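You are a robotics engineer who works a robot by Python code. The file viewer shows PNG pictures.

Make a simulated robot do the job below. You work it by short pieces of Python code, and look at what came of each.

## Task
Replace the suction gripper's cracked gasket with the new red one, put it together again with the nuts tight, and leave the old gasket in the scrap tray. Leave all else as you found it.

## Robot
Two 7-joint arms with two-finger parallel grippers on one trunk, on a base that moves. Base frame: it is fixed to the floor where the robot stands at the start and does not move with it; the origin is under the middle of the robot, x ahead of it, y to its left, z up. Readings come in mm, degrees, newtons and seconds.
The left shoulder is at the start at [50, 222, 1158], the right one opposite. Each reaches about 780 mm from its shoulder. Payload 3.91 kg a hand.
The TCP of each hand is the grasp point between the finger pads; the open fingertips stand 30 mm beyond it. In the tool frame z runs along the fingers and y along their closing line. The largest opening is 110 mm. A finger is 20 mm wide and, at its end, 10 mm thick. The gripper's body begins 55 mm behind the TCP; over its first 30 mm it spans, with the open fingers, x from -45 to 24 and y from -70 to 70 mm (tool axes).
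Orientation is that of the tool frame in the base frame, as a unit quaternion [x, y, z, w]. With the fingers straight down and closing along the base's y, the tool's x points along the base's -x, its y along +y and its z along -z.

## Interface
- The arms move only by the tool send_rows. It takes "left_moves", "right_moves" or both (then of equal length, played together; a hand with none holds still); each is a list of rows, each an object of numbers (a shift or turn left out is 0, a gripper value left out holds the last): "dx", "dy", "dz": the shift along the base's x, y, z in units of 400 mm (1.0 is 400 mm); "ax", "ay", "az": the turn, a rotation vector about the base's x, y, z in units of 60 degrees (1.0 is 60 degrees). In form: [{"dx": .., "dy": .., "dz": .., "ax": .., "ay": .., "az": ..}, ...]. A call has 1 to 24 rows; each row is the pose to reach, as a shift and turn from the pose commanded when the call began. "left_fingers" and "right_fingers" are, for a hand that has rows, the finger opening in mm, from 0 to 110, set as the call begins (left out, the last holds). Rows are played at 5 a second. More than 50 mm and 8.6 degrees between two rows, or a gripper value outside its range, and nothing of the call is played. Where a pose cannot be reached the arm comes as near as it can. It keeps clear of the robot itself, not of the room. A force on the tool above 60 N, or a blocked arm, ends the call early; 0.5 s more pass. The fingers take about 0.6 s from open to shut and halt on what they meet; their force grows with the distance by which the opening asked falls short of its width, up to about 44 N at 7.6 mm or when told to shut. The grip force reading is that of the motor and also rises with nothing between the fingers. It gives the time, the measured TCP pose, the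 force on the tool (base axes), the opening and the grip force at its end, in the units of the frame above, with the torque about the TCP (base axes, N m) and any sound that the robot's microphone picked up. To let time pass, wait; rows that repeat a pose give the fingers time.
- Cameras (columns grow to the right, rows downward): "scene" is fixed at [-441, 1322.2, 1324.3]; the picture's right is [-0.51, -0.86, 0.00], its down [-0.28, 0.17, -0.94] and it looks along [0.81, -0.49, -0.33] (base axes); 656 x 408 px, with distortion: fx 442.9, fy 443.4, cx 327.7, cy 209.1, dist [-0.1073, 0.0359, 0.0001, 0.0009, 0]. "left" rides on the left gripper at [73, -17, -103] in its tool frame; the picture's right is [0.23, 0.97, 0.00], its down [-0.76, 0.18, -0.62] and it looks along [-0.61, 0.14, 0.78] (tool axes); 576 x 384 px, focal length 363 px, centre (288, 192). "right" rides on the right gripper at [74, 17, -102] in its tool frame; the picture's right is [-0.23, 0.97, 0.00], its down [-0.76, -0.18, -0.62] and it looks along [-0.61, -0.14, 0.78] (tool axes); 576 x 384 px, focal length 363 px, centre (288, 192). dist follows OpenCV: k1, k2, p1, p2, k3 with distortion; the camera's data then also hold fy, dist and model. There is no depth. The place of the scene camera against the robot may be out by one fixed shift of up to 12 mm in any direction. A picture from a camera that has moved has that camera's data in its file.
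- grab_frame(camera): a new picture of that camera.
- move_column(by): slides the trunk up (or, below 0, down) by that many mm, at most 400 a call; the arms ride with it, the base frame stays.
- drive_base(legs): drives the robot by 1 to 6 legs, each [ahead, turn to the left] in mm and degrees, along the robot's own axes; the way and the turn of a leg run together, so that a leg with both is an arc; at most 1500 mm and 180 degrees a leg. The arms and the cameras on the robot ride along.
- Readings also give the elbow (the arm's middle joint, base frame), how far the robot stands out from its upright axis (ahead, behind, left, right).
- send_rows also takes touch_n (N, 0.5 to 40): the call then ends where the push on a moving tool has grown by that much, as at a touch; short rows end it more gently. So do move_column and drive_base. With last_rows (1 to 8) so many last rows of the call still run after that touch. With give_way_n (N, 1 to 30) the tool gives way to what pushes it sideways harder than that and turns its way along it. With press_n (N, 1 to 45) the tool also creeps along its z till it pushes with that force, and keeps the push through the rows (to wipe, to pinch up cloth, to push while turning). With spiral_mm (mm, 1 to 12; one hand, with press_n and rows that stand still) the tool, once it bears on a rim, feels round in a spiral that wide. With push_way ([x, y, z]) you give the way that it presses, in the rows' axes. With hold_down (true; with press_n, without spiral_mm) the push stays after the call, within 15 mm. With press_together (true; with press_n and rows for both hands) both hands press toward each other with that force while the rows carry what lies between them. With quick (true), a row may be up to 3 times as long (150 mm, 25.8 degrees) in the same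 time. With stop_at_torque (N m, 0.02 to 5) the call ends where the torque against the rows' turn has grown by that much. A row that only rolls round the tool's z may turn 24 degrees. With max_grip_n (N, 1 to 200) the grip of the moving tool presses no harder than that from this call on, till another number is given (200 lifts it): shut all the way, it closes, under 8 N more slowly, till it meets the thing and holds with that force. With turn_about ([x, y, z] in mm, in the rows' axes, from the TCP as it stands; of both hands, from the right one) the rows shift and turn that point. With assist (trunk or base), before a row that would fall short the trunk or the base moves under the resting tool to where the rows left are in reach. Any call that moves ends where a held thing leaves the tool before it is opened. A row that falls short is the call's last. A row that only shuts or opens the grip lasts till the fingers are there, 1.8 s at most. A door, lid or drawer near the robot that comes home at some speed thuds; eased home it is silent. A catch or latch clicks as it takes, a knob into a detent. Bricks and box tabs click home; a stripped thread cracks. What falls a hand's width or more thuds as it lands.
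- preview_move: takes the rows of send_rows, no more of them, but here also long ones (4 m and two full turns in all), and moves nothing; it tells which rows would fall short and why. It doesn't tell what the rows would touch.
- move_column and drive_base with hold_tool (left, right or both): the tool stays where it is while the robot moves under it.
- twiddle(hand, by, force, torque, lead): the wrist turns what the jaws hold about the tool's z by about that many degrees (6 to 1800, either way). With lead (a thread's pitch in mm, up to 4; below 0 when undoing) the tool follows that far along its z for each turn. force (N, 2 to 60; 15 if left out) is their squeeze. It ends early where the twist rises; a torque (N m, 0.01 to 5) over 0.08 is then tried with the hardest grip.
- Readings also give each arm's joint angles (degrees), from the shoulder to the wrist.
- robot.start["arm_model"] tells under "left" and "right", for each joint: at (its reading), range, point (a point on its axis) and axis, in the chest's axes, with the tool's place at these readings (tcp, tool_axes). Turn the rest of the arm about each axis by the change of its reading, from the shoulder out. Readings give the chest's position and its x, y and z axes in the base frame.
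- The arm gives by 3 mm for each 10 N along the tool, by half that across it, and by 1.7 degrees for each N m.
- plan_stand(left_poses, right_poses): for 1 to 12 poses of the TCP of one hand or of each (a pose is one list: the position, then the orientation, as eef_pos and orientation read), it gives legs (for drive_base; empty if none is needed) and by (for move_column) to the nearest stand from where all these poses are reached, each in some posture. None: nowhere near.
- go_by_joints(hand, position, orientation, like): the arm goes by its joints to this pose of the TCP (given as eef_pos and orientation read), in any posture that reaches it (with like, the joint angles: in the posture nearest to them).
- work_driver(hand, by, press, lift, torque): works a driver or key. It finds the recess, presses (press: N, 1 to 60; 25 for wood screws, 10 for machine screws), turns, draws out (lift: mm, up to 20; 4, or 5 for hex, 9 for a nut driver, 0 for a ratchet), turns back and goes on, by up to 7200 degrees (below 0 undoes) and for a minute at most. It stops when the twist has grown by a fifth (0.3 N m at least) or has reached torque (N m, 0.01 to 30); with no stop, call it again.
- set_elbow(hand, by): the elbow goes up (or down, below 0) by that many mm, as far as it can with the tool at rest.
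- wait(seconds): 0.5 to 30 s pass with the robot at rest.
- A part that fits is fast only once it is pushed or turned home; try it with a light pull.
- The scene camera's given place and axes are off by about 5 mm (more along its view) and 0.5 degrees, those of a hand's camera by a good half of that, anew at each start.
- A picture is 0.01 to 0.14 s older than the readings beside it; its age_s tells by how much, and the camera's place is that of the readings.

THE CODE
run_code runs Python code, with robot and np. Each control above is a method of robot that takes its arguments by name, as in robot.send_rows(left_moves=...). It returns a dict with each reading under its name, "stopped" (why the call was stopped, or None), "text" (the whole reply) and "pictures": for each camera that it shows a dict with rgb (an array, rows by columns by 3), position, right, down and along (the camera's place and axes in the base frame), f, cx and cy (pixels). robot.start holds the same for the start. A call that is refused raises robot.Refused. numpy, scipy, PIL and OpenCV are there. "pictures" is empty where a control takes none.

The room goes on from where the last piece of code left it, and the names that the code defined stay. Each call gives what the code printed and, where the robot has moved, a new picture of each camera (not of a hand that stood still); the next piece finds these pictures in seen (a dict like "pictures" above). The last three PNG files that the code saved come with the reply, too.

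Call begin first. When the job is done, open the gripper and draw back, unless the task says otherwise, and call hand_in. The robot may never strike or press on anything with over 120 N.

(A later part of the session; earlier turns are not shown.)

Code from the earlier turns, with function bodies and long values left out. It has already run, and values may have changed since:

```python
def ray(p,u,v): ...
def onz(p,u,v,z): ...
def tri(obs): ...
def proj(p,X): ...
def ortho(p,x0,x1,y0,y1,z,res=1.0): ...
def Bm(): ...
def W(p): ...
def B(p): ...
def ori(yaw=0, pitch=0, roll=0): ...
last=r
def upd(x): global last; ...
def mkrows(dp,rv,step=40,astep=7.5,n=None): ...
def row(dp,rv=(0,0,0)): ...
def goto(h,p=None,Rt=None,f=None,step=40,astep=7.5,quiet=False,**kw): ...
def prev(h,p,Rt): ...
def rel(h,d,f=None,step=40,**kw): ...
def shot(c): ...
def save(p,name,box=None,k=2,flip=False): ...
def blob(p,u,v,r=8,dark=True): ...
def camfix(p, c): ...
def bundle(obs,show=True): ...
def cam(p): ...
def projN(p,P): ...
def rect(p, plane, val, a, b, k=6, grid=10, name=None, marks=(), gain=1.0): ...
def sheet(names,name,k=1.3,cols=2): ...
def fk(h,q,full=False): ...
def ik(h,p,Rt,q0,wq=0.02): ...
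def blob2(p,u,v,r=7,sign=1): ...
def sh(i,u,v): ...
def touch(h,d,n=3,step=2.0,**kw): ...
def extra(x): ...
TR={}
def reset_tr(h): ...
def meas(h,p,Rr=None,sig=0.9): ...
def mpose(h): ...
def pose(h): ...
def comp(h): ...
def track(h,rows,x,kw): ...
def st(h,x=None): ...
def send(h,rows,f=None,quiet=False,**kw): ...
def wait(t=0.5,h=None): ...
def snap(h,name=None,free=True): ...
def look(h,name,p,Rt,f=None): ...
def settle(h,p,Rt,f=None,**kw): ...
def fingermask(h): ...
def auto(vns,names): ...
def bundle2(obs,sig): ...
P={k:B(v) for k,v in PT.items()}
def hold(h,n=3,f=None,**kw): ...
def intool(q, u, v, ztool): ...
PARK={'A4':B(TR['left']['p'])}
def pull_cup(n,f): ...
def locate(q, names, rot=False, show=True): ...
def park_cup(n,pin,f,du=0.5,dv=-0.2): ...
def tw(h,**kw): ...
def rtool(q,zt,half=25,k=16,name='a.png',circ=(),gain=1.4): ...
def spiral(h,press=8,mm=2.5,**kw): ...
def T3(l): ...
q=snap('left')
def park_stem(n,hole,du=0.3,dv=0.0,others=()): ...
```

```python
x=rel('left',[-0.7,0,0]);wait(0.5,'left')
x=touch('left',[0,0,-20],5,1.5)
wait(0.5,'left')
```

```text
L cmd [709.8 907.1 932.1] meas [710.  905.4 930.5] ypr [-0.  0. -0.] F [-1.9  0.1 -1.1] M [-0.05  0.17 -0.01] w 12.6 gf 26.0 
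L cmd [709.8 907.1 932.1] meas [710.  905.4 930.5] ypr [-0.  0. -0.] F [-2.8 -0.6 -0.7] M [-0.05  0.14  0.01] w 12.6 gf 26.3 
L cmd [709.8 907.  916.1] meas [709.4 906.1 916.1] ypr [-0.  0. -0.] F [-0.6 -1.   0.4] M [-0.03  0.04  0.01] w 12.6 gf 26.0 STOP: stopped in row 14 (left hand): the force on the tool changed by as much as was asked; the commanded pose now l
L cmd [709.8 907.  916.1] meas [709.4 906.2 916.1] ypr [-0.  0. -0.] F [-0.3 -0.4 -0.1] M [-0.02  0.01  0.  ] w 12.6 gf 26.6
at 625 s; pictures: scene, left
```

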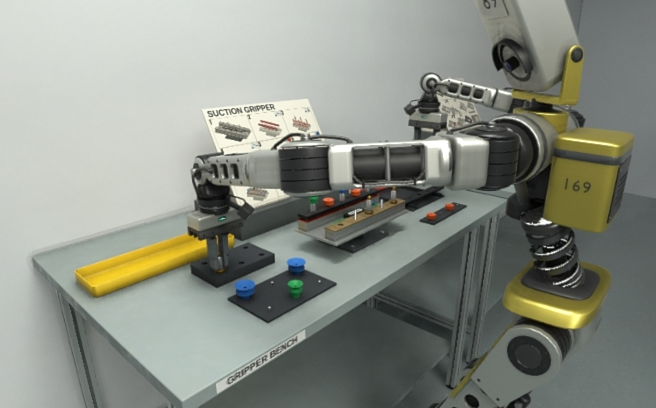

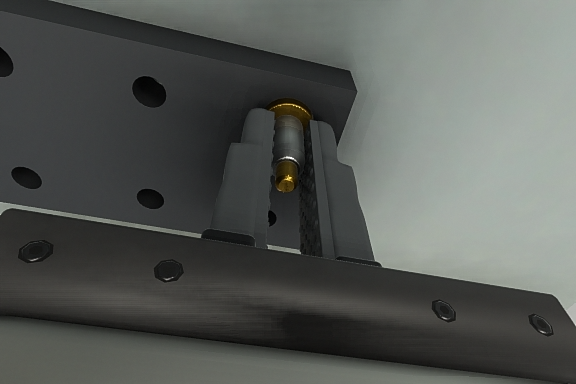

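```python
def release_up(h,key,f,up=60):
    PARK[key]=B(TR[h]['p']);hold(h,3,f,quiet=True);rel(h,[0,0,up],step=15)
release_up('left','S4',30)
def pull_stem(n):
    goto('left',[640,780,1060],ori(0,0),f=34,quiet=True)
    goto('left',[P[n][0],P[n][1],1060],ori(0,0),quiet=True)
    settle('left',[P[n][0]-.3,P[n][1]-.3,1020],ori(0,0))
    x=touch('left',[0,0,-44],5,4)
    if x['stopped']: return False
    q=snap('left','stem%s_0'%n);rtool(q,B(q['tcp'])[2]-982,circ=(4,),name='a.png',k=10)
    x=hold('left',5,0,max_grip_n=30)
    x=touch('left',[0,0,30],6,1.5)
    if x['stopped']: return False
    x=rel('left',[0,0,64],step=20);return True
if pull_stem('A2'): park_stem('A2','H1',du=-0.3,dv=-0.2,others=['H0','H3','H5'])
```

```text
L cmd [709.8 907.  976.1] meas [710.5 906.8 976.2] ypr [-0.   0.1 -0. ] F [ 0.6  0.5 -0.3] M [-0.01 -0.01  0.01] w 29.5 gf 0.1 
L cmd [ 595.2  515.9 1020.2] meas [ 596.4  515.  1020.9] ypr [-0.  0. -0.] F [-0.1  0.3  0.3] M [ 0.05  0.02 -0.02] w 34.0 gf 0.0 
L cmd [595.  516.  976.2] meas [594.  516.5 976.2] ypr [-0.  0.  0.] F [ 0.  -0.2 -0.3] M [ 0.    0.01 -0.01] w 34.0 gf 0.1 
L cmd [595.  516.  976.1] meas [594.1 516.5 976.7] ypr [0. 0. 0.] F [ 0.1 -0.4 -0.9] M [-0.03 -0.01  0.01] w 12.7 gf 26.5 
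L cmd [ 595.   516.  1006.2] meas [ 594.7  515.7 1006.7] ypr [0.  0.  0.1] F [ 0.3  0.3 -1.3] M [ 0.01  0.05 -0.01] w 12.7 gf 26.5 
L cmd [ 594.7  515.7 1070.3] meas [ 593.1  513.6 1071.4] ypr [-0.   0.   0.1] F [ 0.1 -0.8 -0.6] M [-0.02  0.01  0.02] w 12.7 gf 25.7 
L cmd [710.  846.7 950. ] meas [710.7 847.1 950.1] ypr [-0.  0. -0.] F [-0.2  0.4  0.8] M [ 0.01  0.02 -0.01] w 12.7 gf 26.2 
true tcp [712.3 846.5 948.2] shift [ 2.3 -0.2 -1.8] ['H0', 'H3', 'H5'] [ 0.8 -2.6  0.1  0.3 -2.8  1.9]
L cmd [709.9 846.7 916.3] meas [709.5 846.6 916.3] ypr [-0.  0. -0.] F [-1.5 -0.6 -0.1] M [ 0.01  0.02 -0.02] w 12.7 gf 26.0 STOP: stopped in row 24 (left hand): the force on the tool changed by as much as was asked; the commanded pose now l
L cmd [709.9 846.7 916.3] meas [709.5 846.6 916.3] ypr [-0.  0. -0.] F [ 0.5 -0.1  0.5] M [-0.06  0.03  0.02] w 12.7 gf 26.5 
true tcp [712.9 846.2 912.8] shift [ 3.  -0.6 -3.1] ['H0', 'H3', 'H5'] [ 0.3 -2.7  0.5  0.3 -2.7  2.4]
at 653 s; pictures: scene, left, a.png
```

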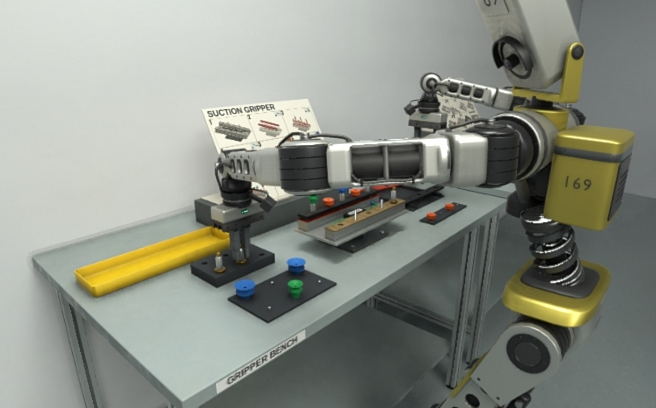

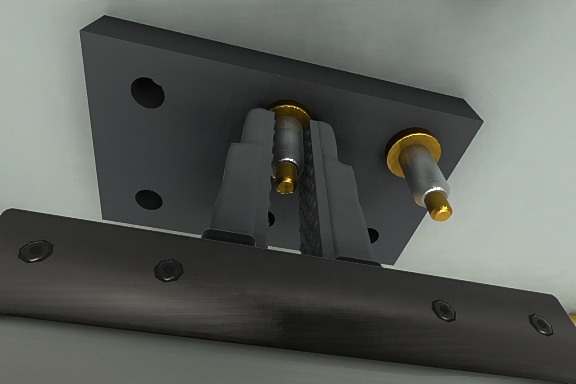

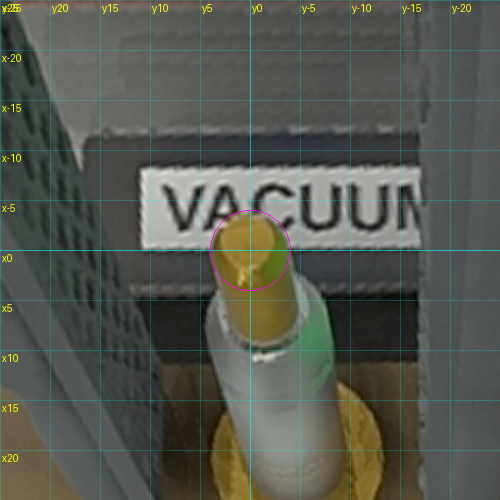

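```python
release_up('left','S2',30)
if pull_stem('A0'): park_stem('A0','H0',du=-0.3,dv=-0.2)
```

```text
L cmd [709.9 846.8 976.2] meas [709.5 846.9 976.9] ypr [-0.  0.  0.] F [ 0.3 -0.2 -0.5] M [0.01 0.03 0.03] w 29.7 gf 0.0 
L cmd [ 595.5  400.8 1020. ] meas [ 596.3  400.6 1020.1] ypr [-0.  0. -0.] F [-0.7 -0.3  0.3] M [0.   0.01 0.02] w 34.0 gf 0.0 
L cmd [595.4 400.8 975.7] meas [595.2 400.8 974.3] ypr [-0.  0. -0.] F [-0.6  0.5 -1.2] M [ 0.01 -0.    0.01] w 34.0 gf 0.0 
L cmd [595.4 400.8 975.6] meas [595.2 400.8 974.3] ypr [-0.  0. -0.] F [-0.6 -0.2 -0.3] M [-0.02  0.02 -0.02] w 13.0 gf 26.0 
L cmd [ 595.2  400.7 1005.6] meas [ 594.5  400.3 1005.3] ypr [-0.  0. -0.] F [-0.1 -0.5 -0.9] M [-0.01 -0.05  0.03] w 13.0 gf 26.5 
L cmd [ 595.2  400.9 1069.5] meas [ 594.4  402.1 1068.5] ypr [-0.  0. -0.] F [ 0.1 -0.   0.4] M [-0.01  0.    0.  ] w 13.0 gf 26.2 
L cmd [710.  786.6 950. ] meas [708.9 786.4 950.2] ypr [-0. -0.  0.] F [-0.3  0.3 -0.6] M [-0.03 -0.01  0.04] w 13.0 gf 26.6 
L cmd [710.1 786.4 915.1] meas [710.4 785.1 915.1] ypr [-0. -0.  0.] F [-0.  -0.1  0. ] M [ 0.    0.04 -0.02] w 13.0 gf 26.2 STOP: stopped in row 23 (left hand): the force on the tool changed by as much as was asked; the commanded pose now l
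L cmd [710.1 786.4 915.1] meas [710.4 785.1 915.1] ypr [-0. -0.  0.] F [-1.   0.2 -0.2] M [0.01 0.01 0.  ] w 13.0 gf 26.0
at 681 s; pictures: scene, left, a.png
```

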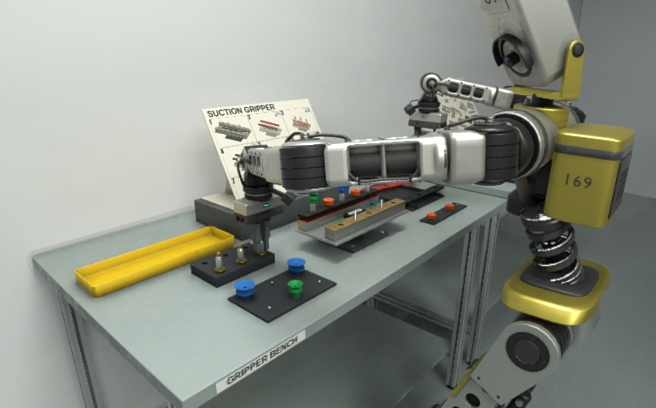

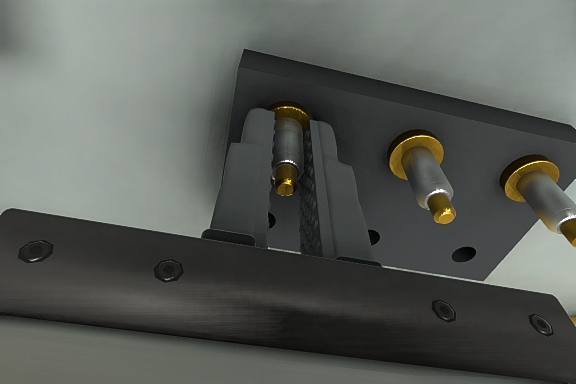

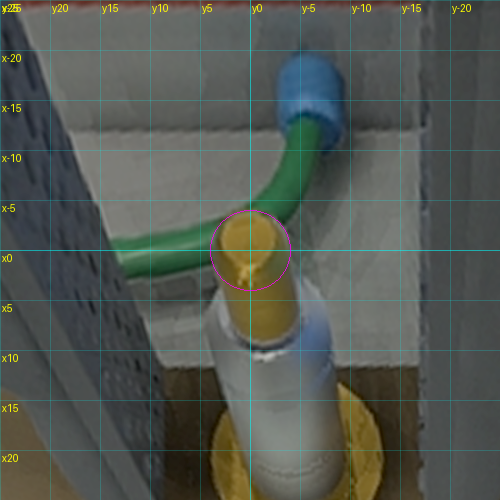

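```python
release_up('left','S0',30)
look('left','t1',[740,900,1080],ori(10,10),f=110)
look('left','t2',[740,1000,1060],ori(-10,15))
goto('left',[640,800,1080],ori(-30,0),quiet=True)
look('left','g1',[595,720,1000],ori(-80,20))
sheet(['t1','t2'],'a.png')
rect('g1','v',671,(560,630),(900,960),k=16,grid=5,name='b.png',gain=1.3)
rect('g1','z',935.5,(350,690),(560,630),k=4.6,grid=10,name='c.png',gain=1.3)
```

```text
L cmd [710.  786.5 975.9] meas [709.5 787.2 976.8] ypr [-0. -0.  0.] F [-0.1  0.3  0.3] M [ 0.02 -0.02 -0.02] w 30.1 gf 0.0 
L cmd [ 739.9  900.  1079.8] meas [ 740.3  899.8 1079.2] ypr [ 9.9 10.  -0. ] F [-0.1  0.6  0.2] M [ 0.   -0.02  0.03] w 109.9 gf 0.0 
L cmd [ 740.2 1000.2 1060.2] meas [ 741.3 1001.2 1061.2] ypr [-10.  15.   0.] F [0.6 0.2 0.3] M [ 0.05 -0.02  0.01] w 109.9 gf 0.1 
L cmd [595.  719.6 999.6] meas [594.8 718.7 999.1] ypr [-80.   19.9   0.1] F [-0.7  0.3 -0.1] M [ 0.02 -0.02 -0.01] w 109.9 gf 0.0
at 691 s; pictures: scene, left, a.png, b.png, c.png
```

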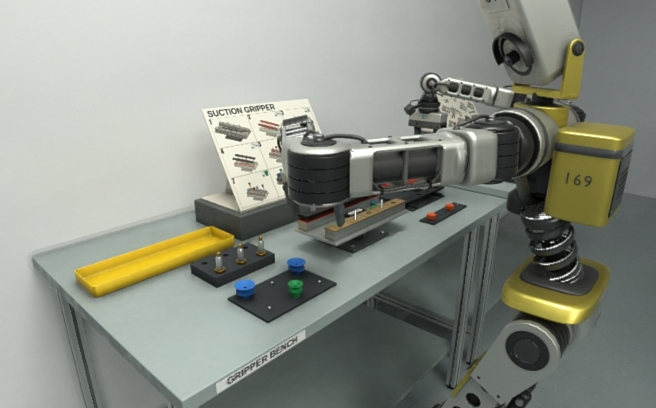

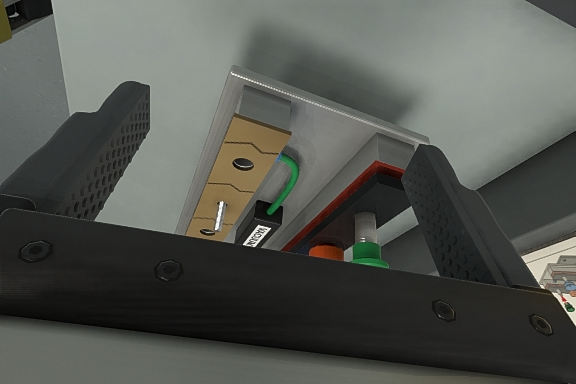

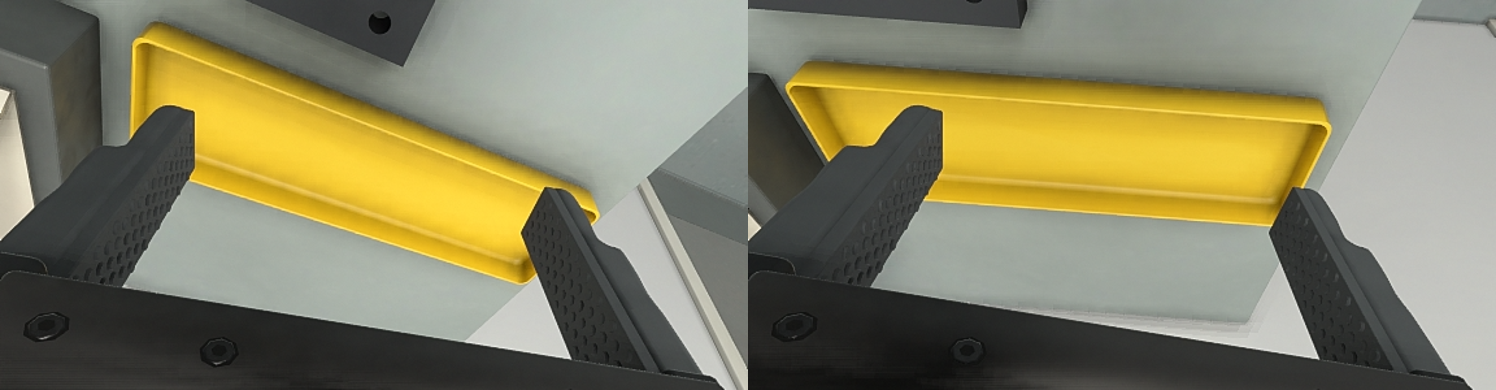

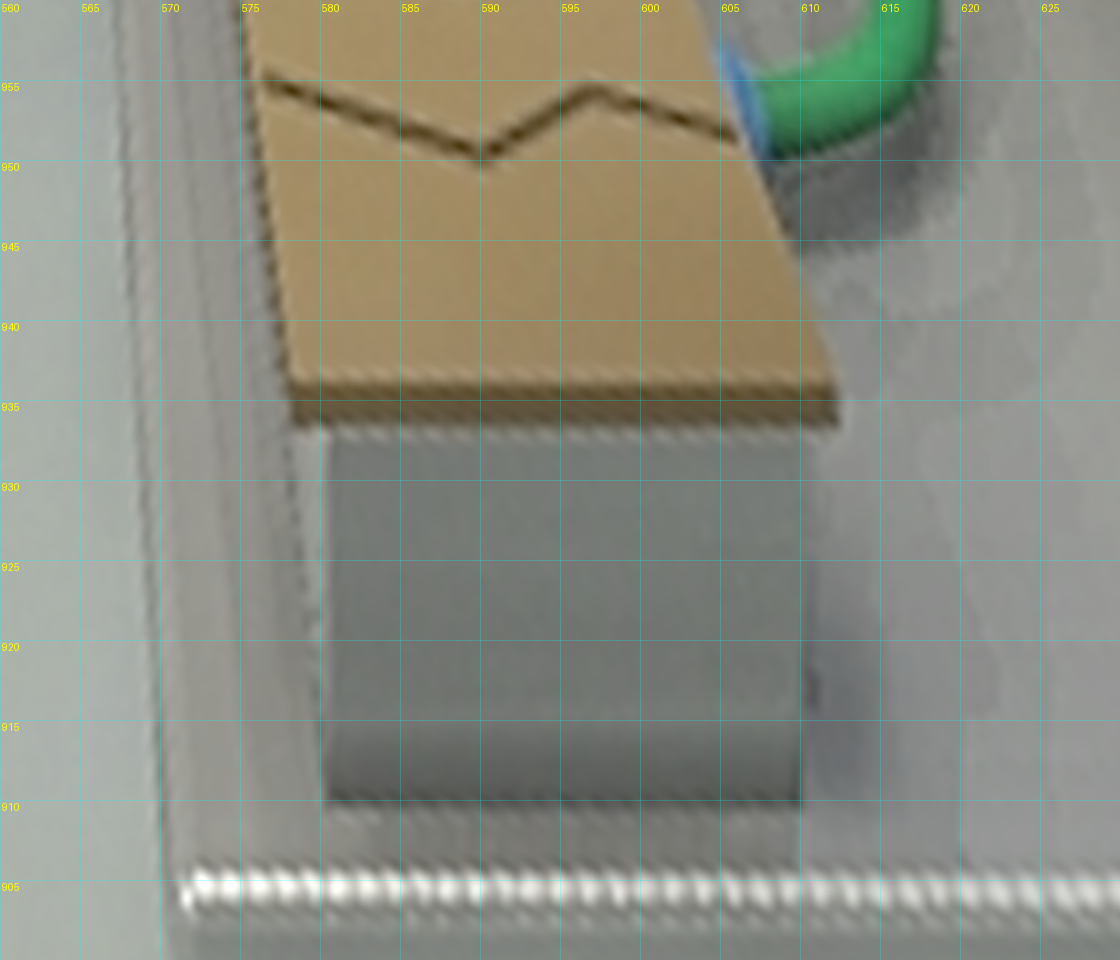

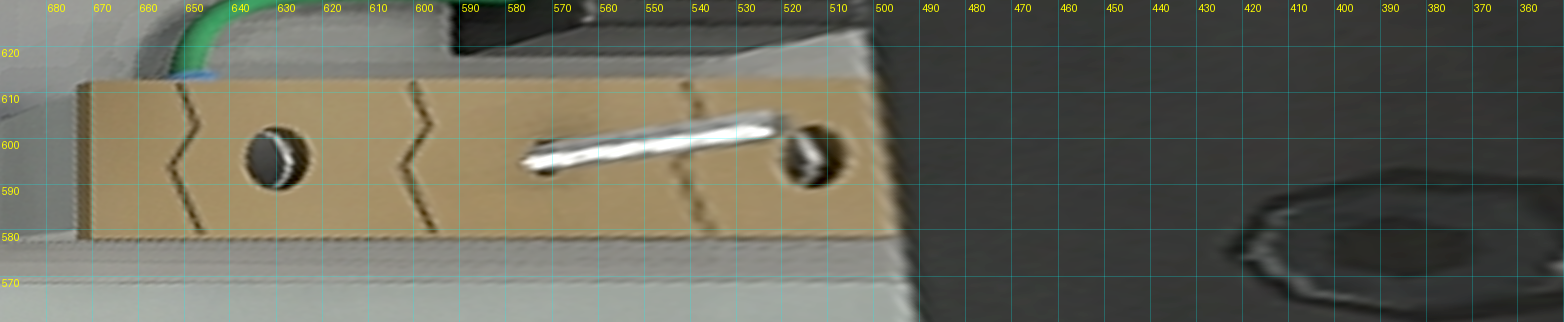

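```python
print(T3([('t1',sh(0,135,40)),('t2',sh(1,788,86))]),T3([('t1',sh(0,521,283)),('t2',sh(1,1275,225))]),T3([('t1',sh(0,598,218)),('t2',sh(1,1330,124))]))
rect('t2','z',885,(720,1160),(780,980),k=3.5,grid=20,name='a.png')
def plist(p,Rt): return list(map(float,W(p)))+list(map(float,Rt.as_quat()))
print(last['trunk travel left (down, up)'],last['chest position'],last['robot x, y, heading'])
x=robot.plan_stand(left_poses=[plist([885,940,900],ori(-90)),plist([885,940,1000],ori(-90)),plist([595,516,960],ori(-90))]);print(x['text'])
x=robot.plan_stand(right_poses=[plist([834,82,895],ori(-102.5)),plist([834,82,1000],ori(-102.5)),plist([595,516,960],ori(-90))]);print(x['text'])
```

```text
(array([839.6, 768.8, 877.7]), [0.9, 0.9]) (array([ 931. , 1125.2,  887.9]), [0.6, 0.6]) (array([ 834.3, 1132.4,  883.2]), [2.3, 2.3])
[-417.0, 65.0] [26.0, 506.5, 1177.1] [25.2, 511.9, 17.1]
legs: [[0.0, 71.6], [237.2, 0.0], [0.0, -101.6]]
by: 0.0
legs: [[0.0, -45.0], [106.1, 0.0], [0.0, 75.0]]
by: 0.0
at 691 s; pictures: scene, a.png
```

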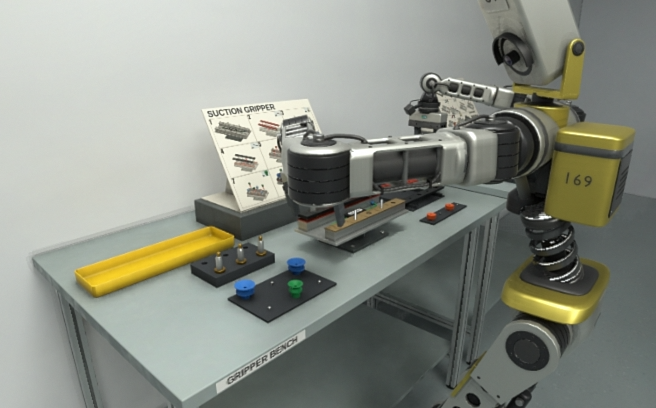

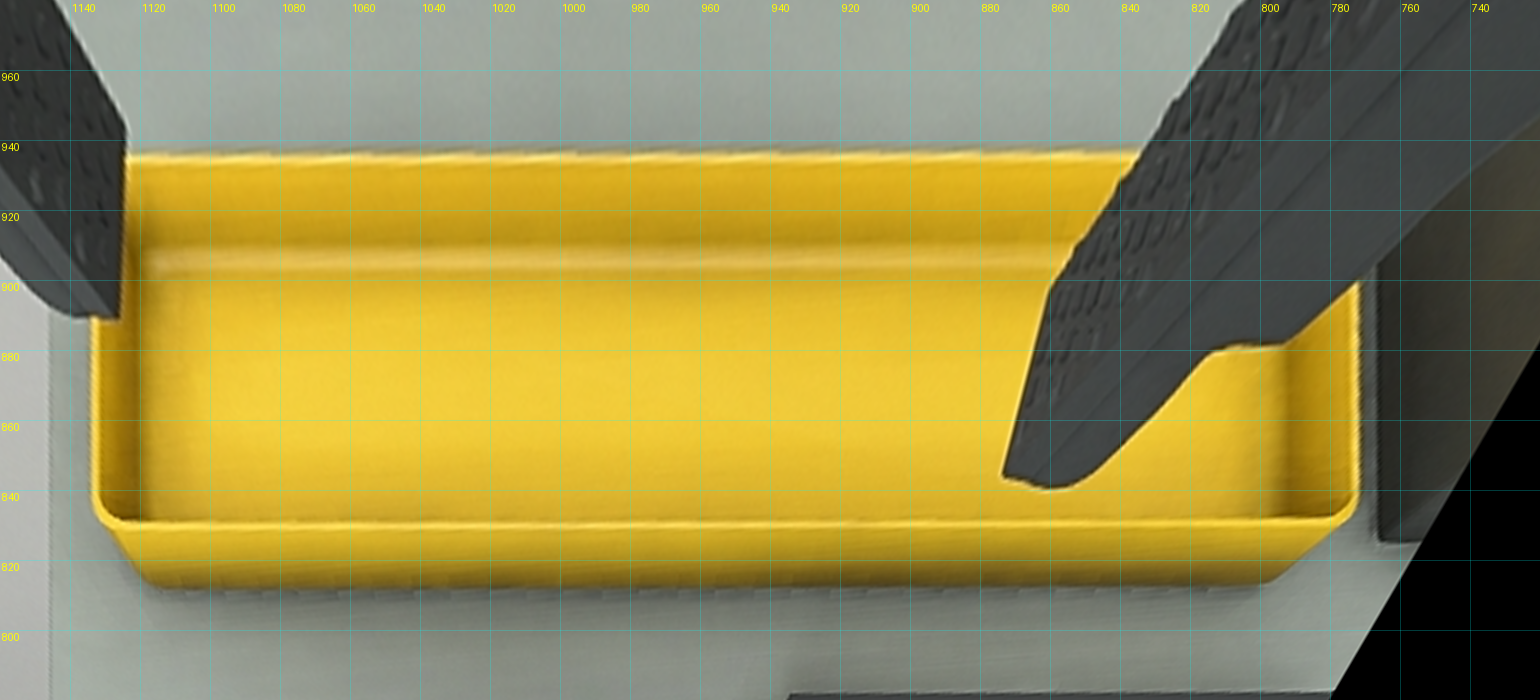

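```python
Sx=seen['scene'];save(Sx,'a.png',box=(400,150,656,408),k=4)
def onv(p,u,v,vv):
    o,d=ray(p,u,v);o=B(o);d=B(d);return o+d*(vv-o[1])/d[1]
for vv in (476,560,620): print(vv,'pelvis front',onv(Sx,503,283,vv),'pelvis corner',onv(Sx,560,305,vv),'back',onv(Sx,611,270,vv),'knee',onv(Sx,462,405,vv))
print('edge',B(onz(cam('n8'),300,200,852)),B(onz(cam('strip2'),120,150,852)))
rect('n8','z',852,(200,800),(300,640),k=2,grid=20,name='b.png')
```

```text
476 pelvis front [260.2 476.  843.4] pelvis corner [133.7 476.  834.9] back [ 56.4 476.  942.4] knee [313.3 476.  457.2]
560 pelvis front [234.2 560.  887.5] pelvis corner [119.4 560.  879.7] back [ 49.2 560.  977.4] knee [282.5 560.  536.5]
620 pelvis front [215.7 620.  918.9] pelvis corner [109.1 620.  911.7] back [  44.   620.  1002.3] knee [260.5 620.  593.2]
edge [448.5 430.  852. ] [406.7 439.7 852. ]
at 691 s; pictures: a.png, b.png
```

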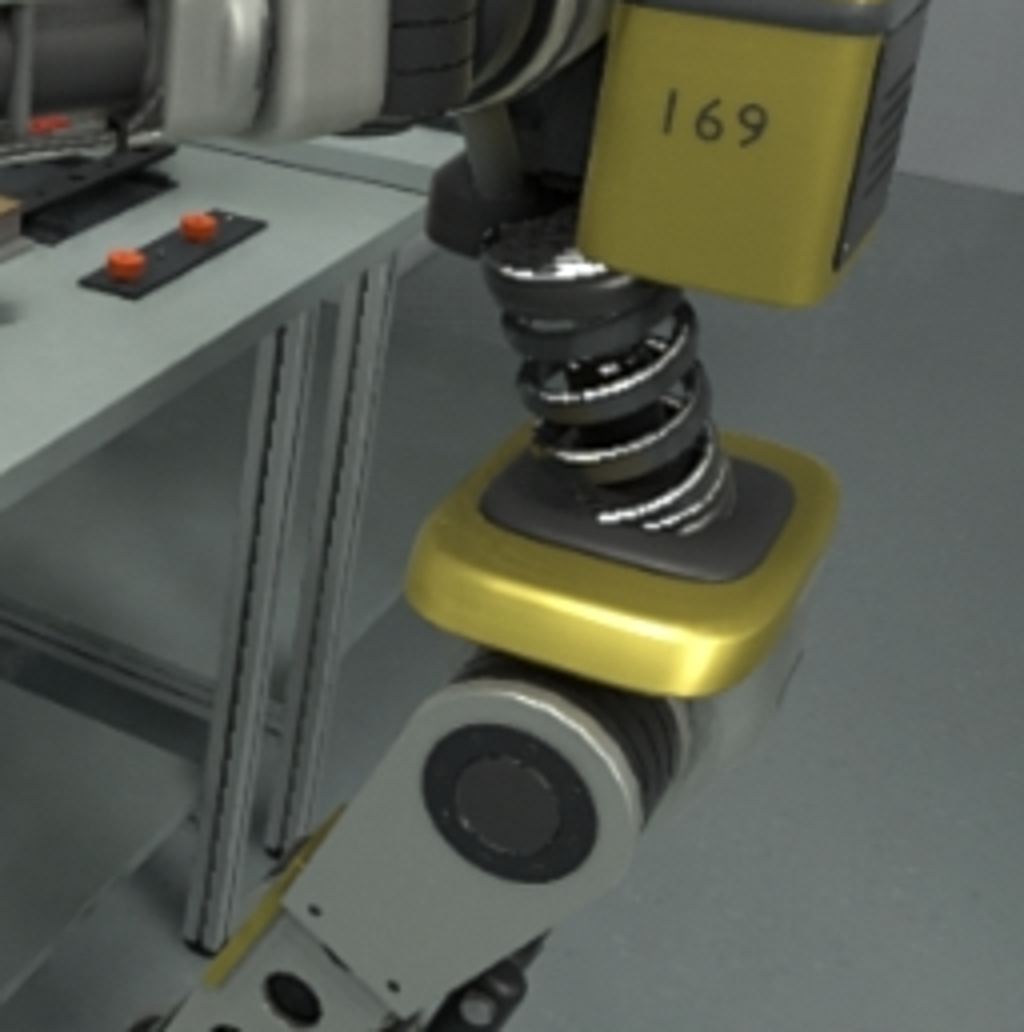

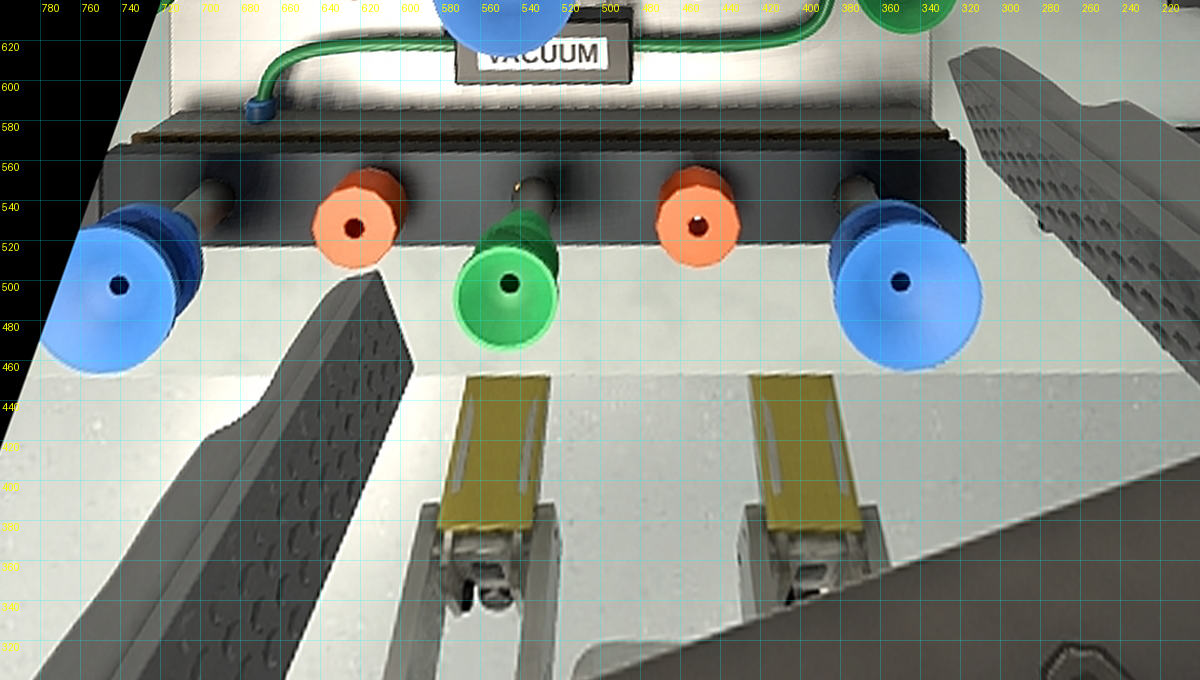

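```python
goto('left',[595,680,1040],ori(-89.8,0),f=42,quiet=True)
goto('left',[595.2,516.4,1040],ori(-89.8,0),quiet=True)
settle('left',[595.2,516.4,995],ori(-89.8,0))
x=touch('left',[0,0,-35.5],4,3)
q=snap('left','og0');rtool(q,B(q['tcp'])[2]-936,half=70,k=7,name='a.png')
x=hold('left',6,0,max_grip_n=15)
q=snap('left','og1');rtool(q,B(q['tcp'])[2]-936,half=70,k=7,name='b.png')
```

```text
L cmd [595.1 516.4 995. ] meas [594.7 516.3 994.8] ypr [-89.8   0.    0. ] F [-0.5  0.6 -0.8] M [-0.04  0.03 -0.03] w 41.7 gf 0.0 
L cmd [595.2 516.2 959.5] meas [595.6 514.8 959.7] ypr [-89.8   0.    0. ] F [ 0.1  0.1 -0.4] M [0.03 0.   0.05] w 41.7 gf 0.1 
L cmd [595.1 516.2 959.5] meas [595.6 514.7 959.7] ypr [-89.9  -0.    0. ] F [ 0.7  0.7 -0.7] M [0.02 0.   0.01] w 33.7 gf 12.7
at 700 s; pictures: scene, left, a.png, b.png
```

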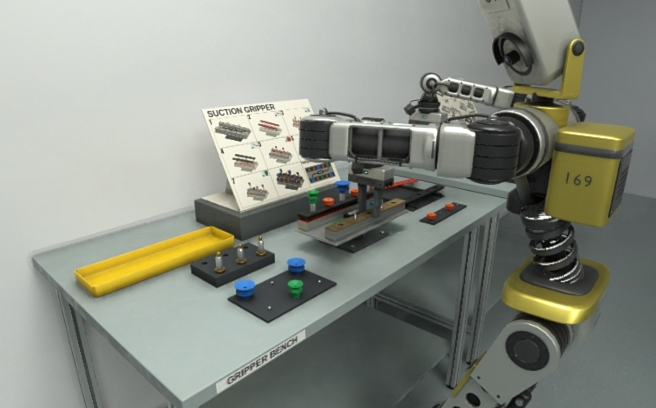

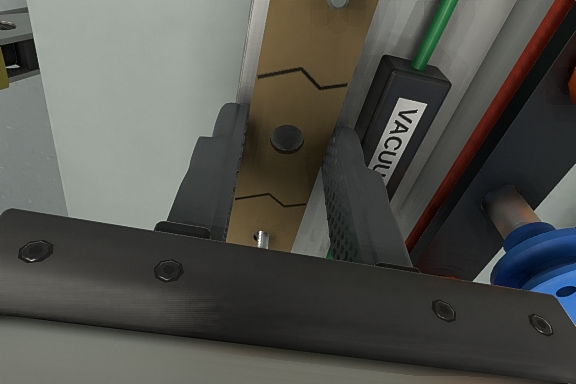

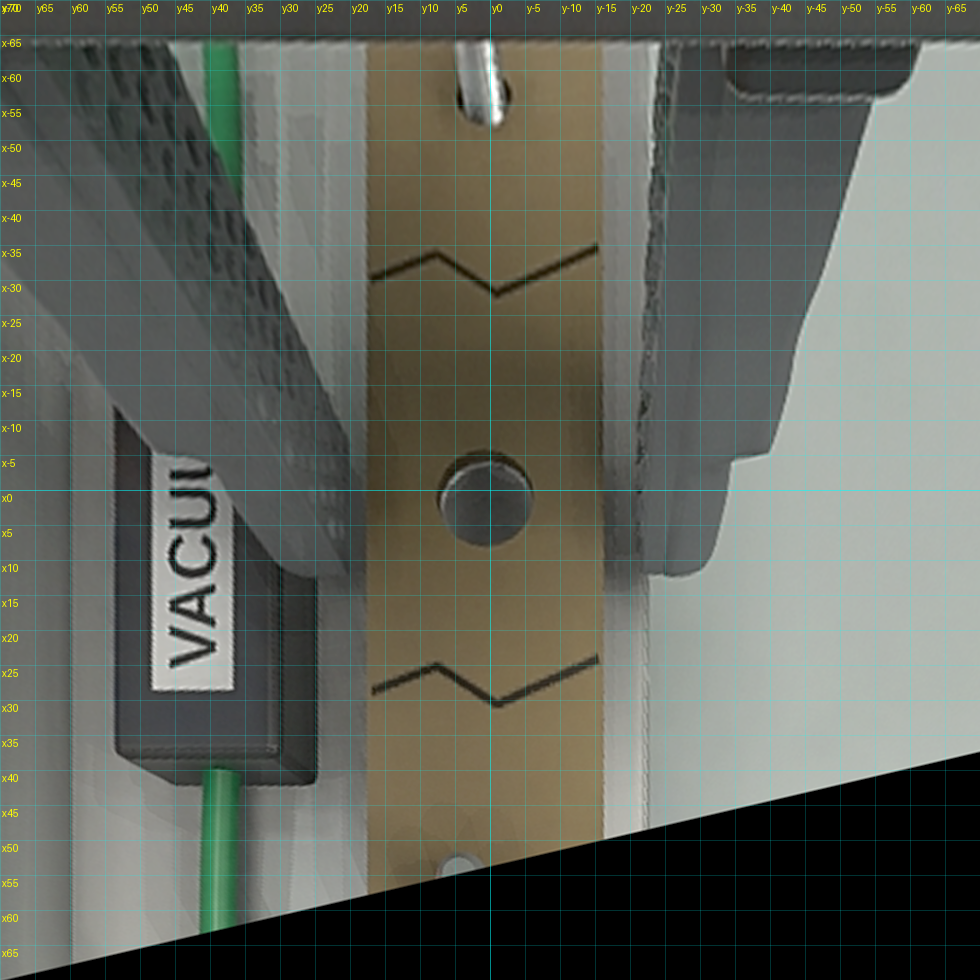

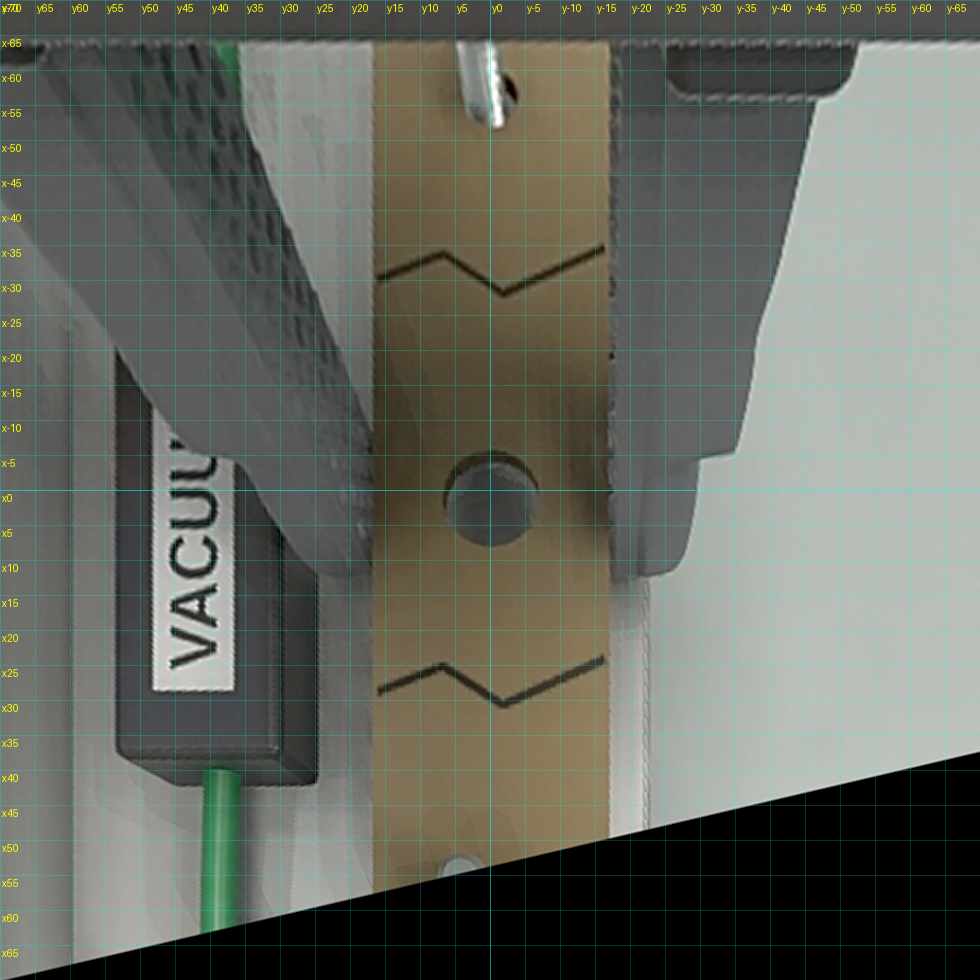

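```python
x=rel('left',[0.7,0,0],quiet=True)
x=touch('left',[0,0,34],5,1.5)
q=snap('left');rtool(q,23.5,half=70,k=7,name='a.png')
save(shot('scene'),'c.png',box=(280,150,440,260),k=7)
```

```text
L cmd [595.8 516.1 993.5] meas [595.8 515.4 993.2] ypr [-89.9  -0.    0. ] F [-0.1 -0.8 -1. ] M [ 0.   -0.02 -0.02] w 33.7 gf 12.1
at 705 s; pictures: scene, left, a.png, c.png
```

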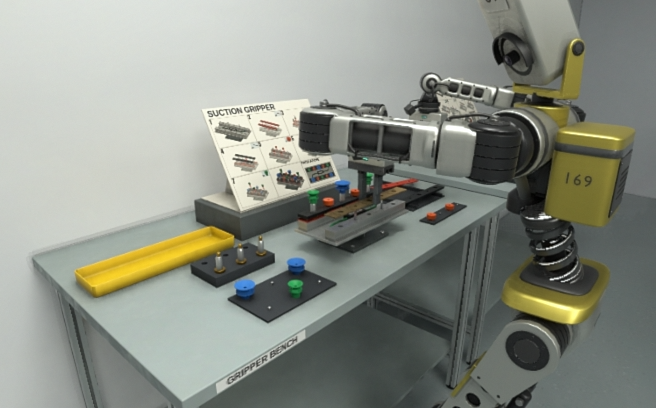

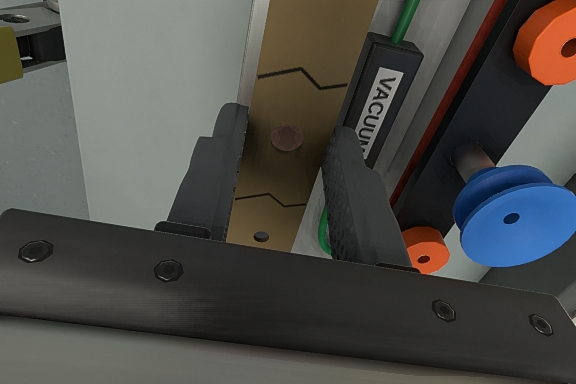

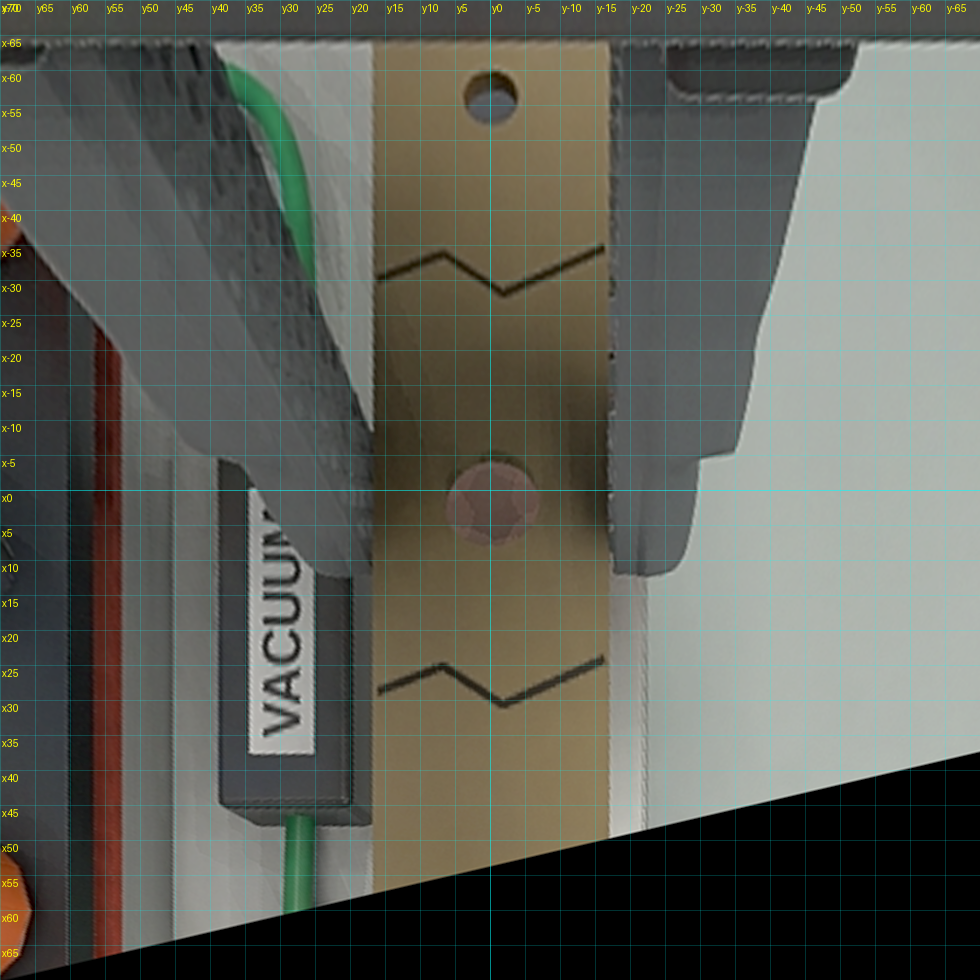

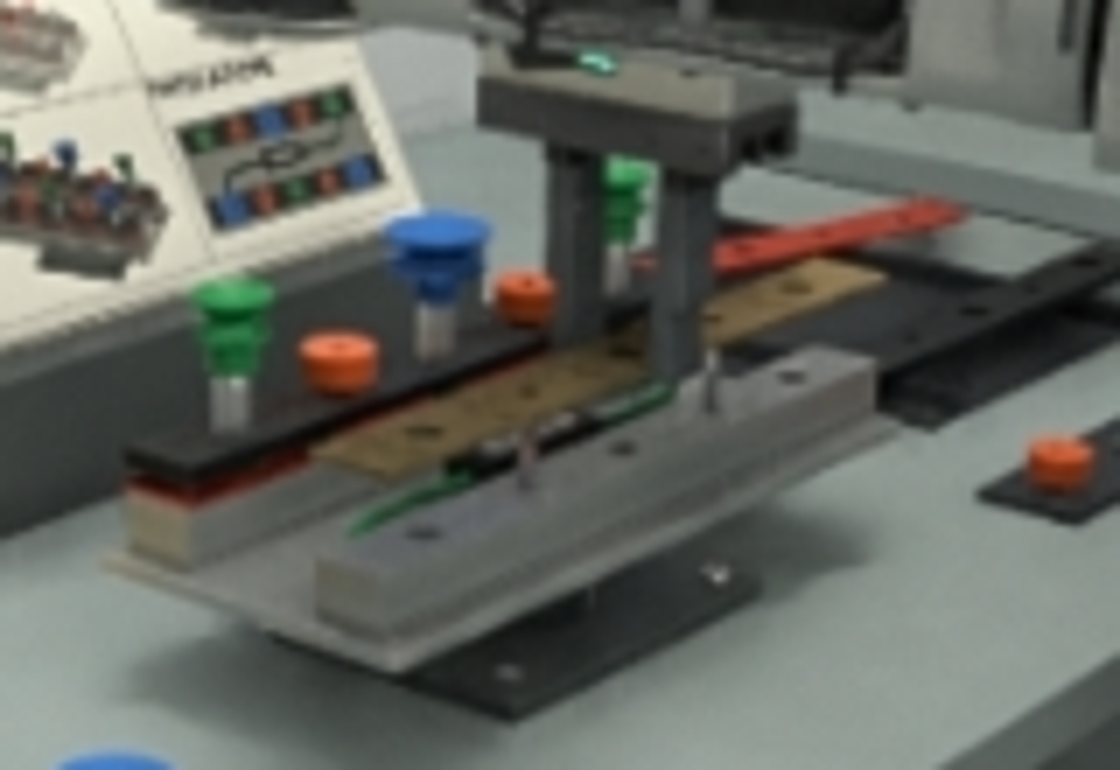

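```python
x=hold('left',2,0,max_grip_n=25,quiet=True)
x=rel('left',[0,0,90],step=20)
goto('left',[620,930,1080],ori(-90,0),step=30)
goto('right',[560,200,1100],ori(-60,0),quiet=True)
def drive(legs,**kw):
    x=upd(robot.drive_base(legs=legs,**kw));reset_tr('left');reset_tr('right');extra(x)
    r_=x['robot x, y, heading'];print(x['stopped'],B([r_[0],r_[1],0]),r_[2]-17.5);st('left');st('right');return x
x=drive([[110,-20]],hold_tool='left')
prev('left',[880,953,900],ori(-90,0))
```

```text
L cmd [ 595.9  515.9 1083.5] meas [ 596.5  514.4 1082.6] ypr [-89.9  -0.    0. ] F [-0.2  0.1  0.2] M [-0.05  0.03  0.01] w 33.5 gf 26.7 
L cmd [ 619.9  930.1 1079.9] meas [ 619.8  930.4 1079.8] ypr [-90.  -0.   0.] F [-0.  -1.  -0.7] M [ 0.03 -0.01 -0.01] w 33.5 gf 26.0 
   >> stops so far: 1
stopped in leg 1: the robot was blocked (the scanner: something stands in the base's way); the commanded pose is now the measured one [270.7 456.6   0. ] -17.2
L cmd [ 615.9  933.3 1080.8] meas [ 615.9  933.3 1080.8] ypr [-89.8  -0.1  -0.1] F [ 0.4  0.2 -0.3] M [-0.01 -0.02  0.02] w 33.5 gf 25.9 STOP: stopped in leg 1: the robot was blocked (the scanner: something stands in the base's way); the commanded pose 
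R cmd [ 555.7   84.7 1099.2] meas [ 555.7   84.7 1099.2] ypr [-77.4   0.1   0.1] F [-0.2  0.7 -0.1] M [-0.02 -0.03  0.  ] w 49.8 gf 0.0 STOP: stopped in leg 1: the robot was blocked (the scanner: something stands in the base's way); the commanded pose 
every row is in reach
at 718 s; pictures: scene, right, left
```

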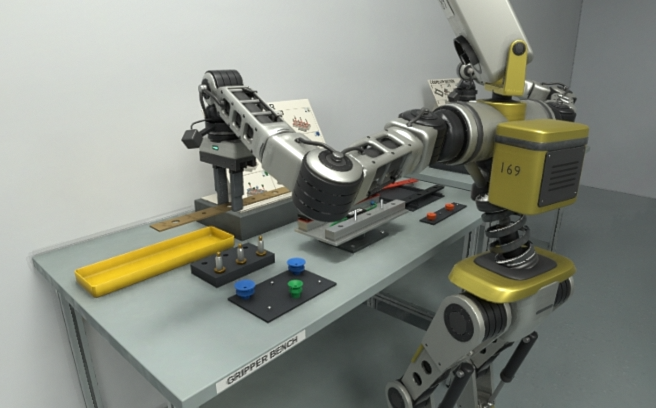

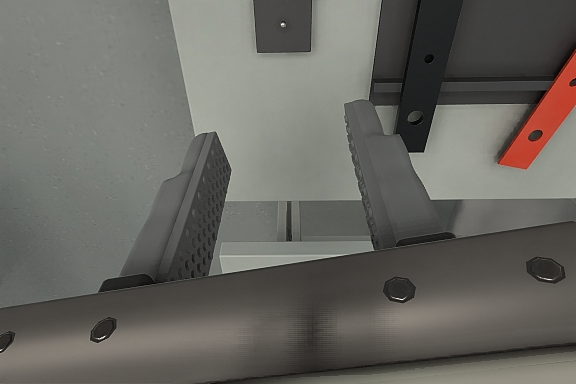

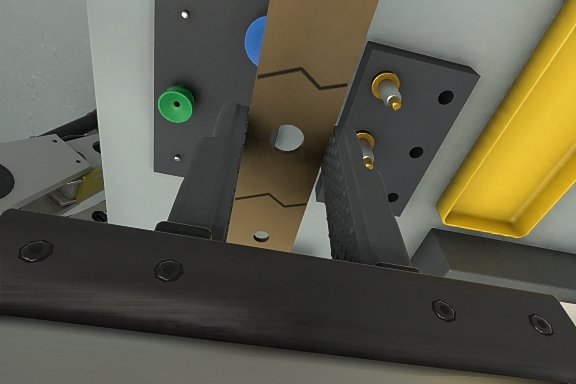

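```python
goto('left',[878,953,1020],ori(-90,0),step=30)
settle('left',[880,953,950],ori(-90,0))
print(last['left_joint angles'],last['chest position'])
q=snap('left');rect(q,'z',883,(720,1160),(780,980),k=3.5,grid=20,name='a.png')
save(shot('scene'),'c.png',box=(50,170,290,320),k=5)
```

```text
L cmd [ 878.6  952.9 1019.7] meas [ 879.1  952.8 1019.4] ypr [-89.9  -0.   -0. ] F [-0.8  0.6 -0.7] M [-0.05 -0.   -0.01] w 33.5 gf 25.8 
   >> stops so far: 1
   >> stops so far: 1
   >> stops so far: 1
   >> stops so far: 1
L cmd [879.9 953.1 949.8] meas [879.7 953.3 949. ] ypr [-90.1  -0.    0. ] F [-0.9 -0.2 -0.3] M [-0.01 -0.02 -0.01] w 33.5 gf 25.9 
[79.6, 62.0, -75.7, 29.2, 83.1, -88.2, -106.2] [117.9, 519.8, 1175.1]
at 722 s; pictures: scene, left, a.png, c.png
```

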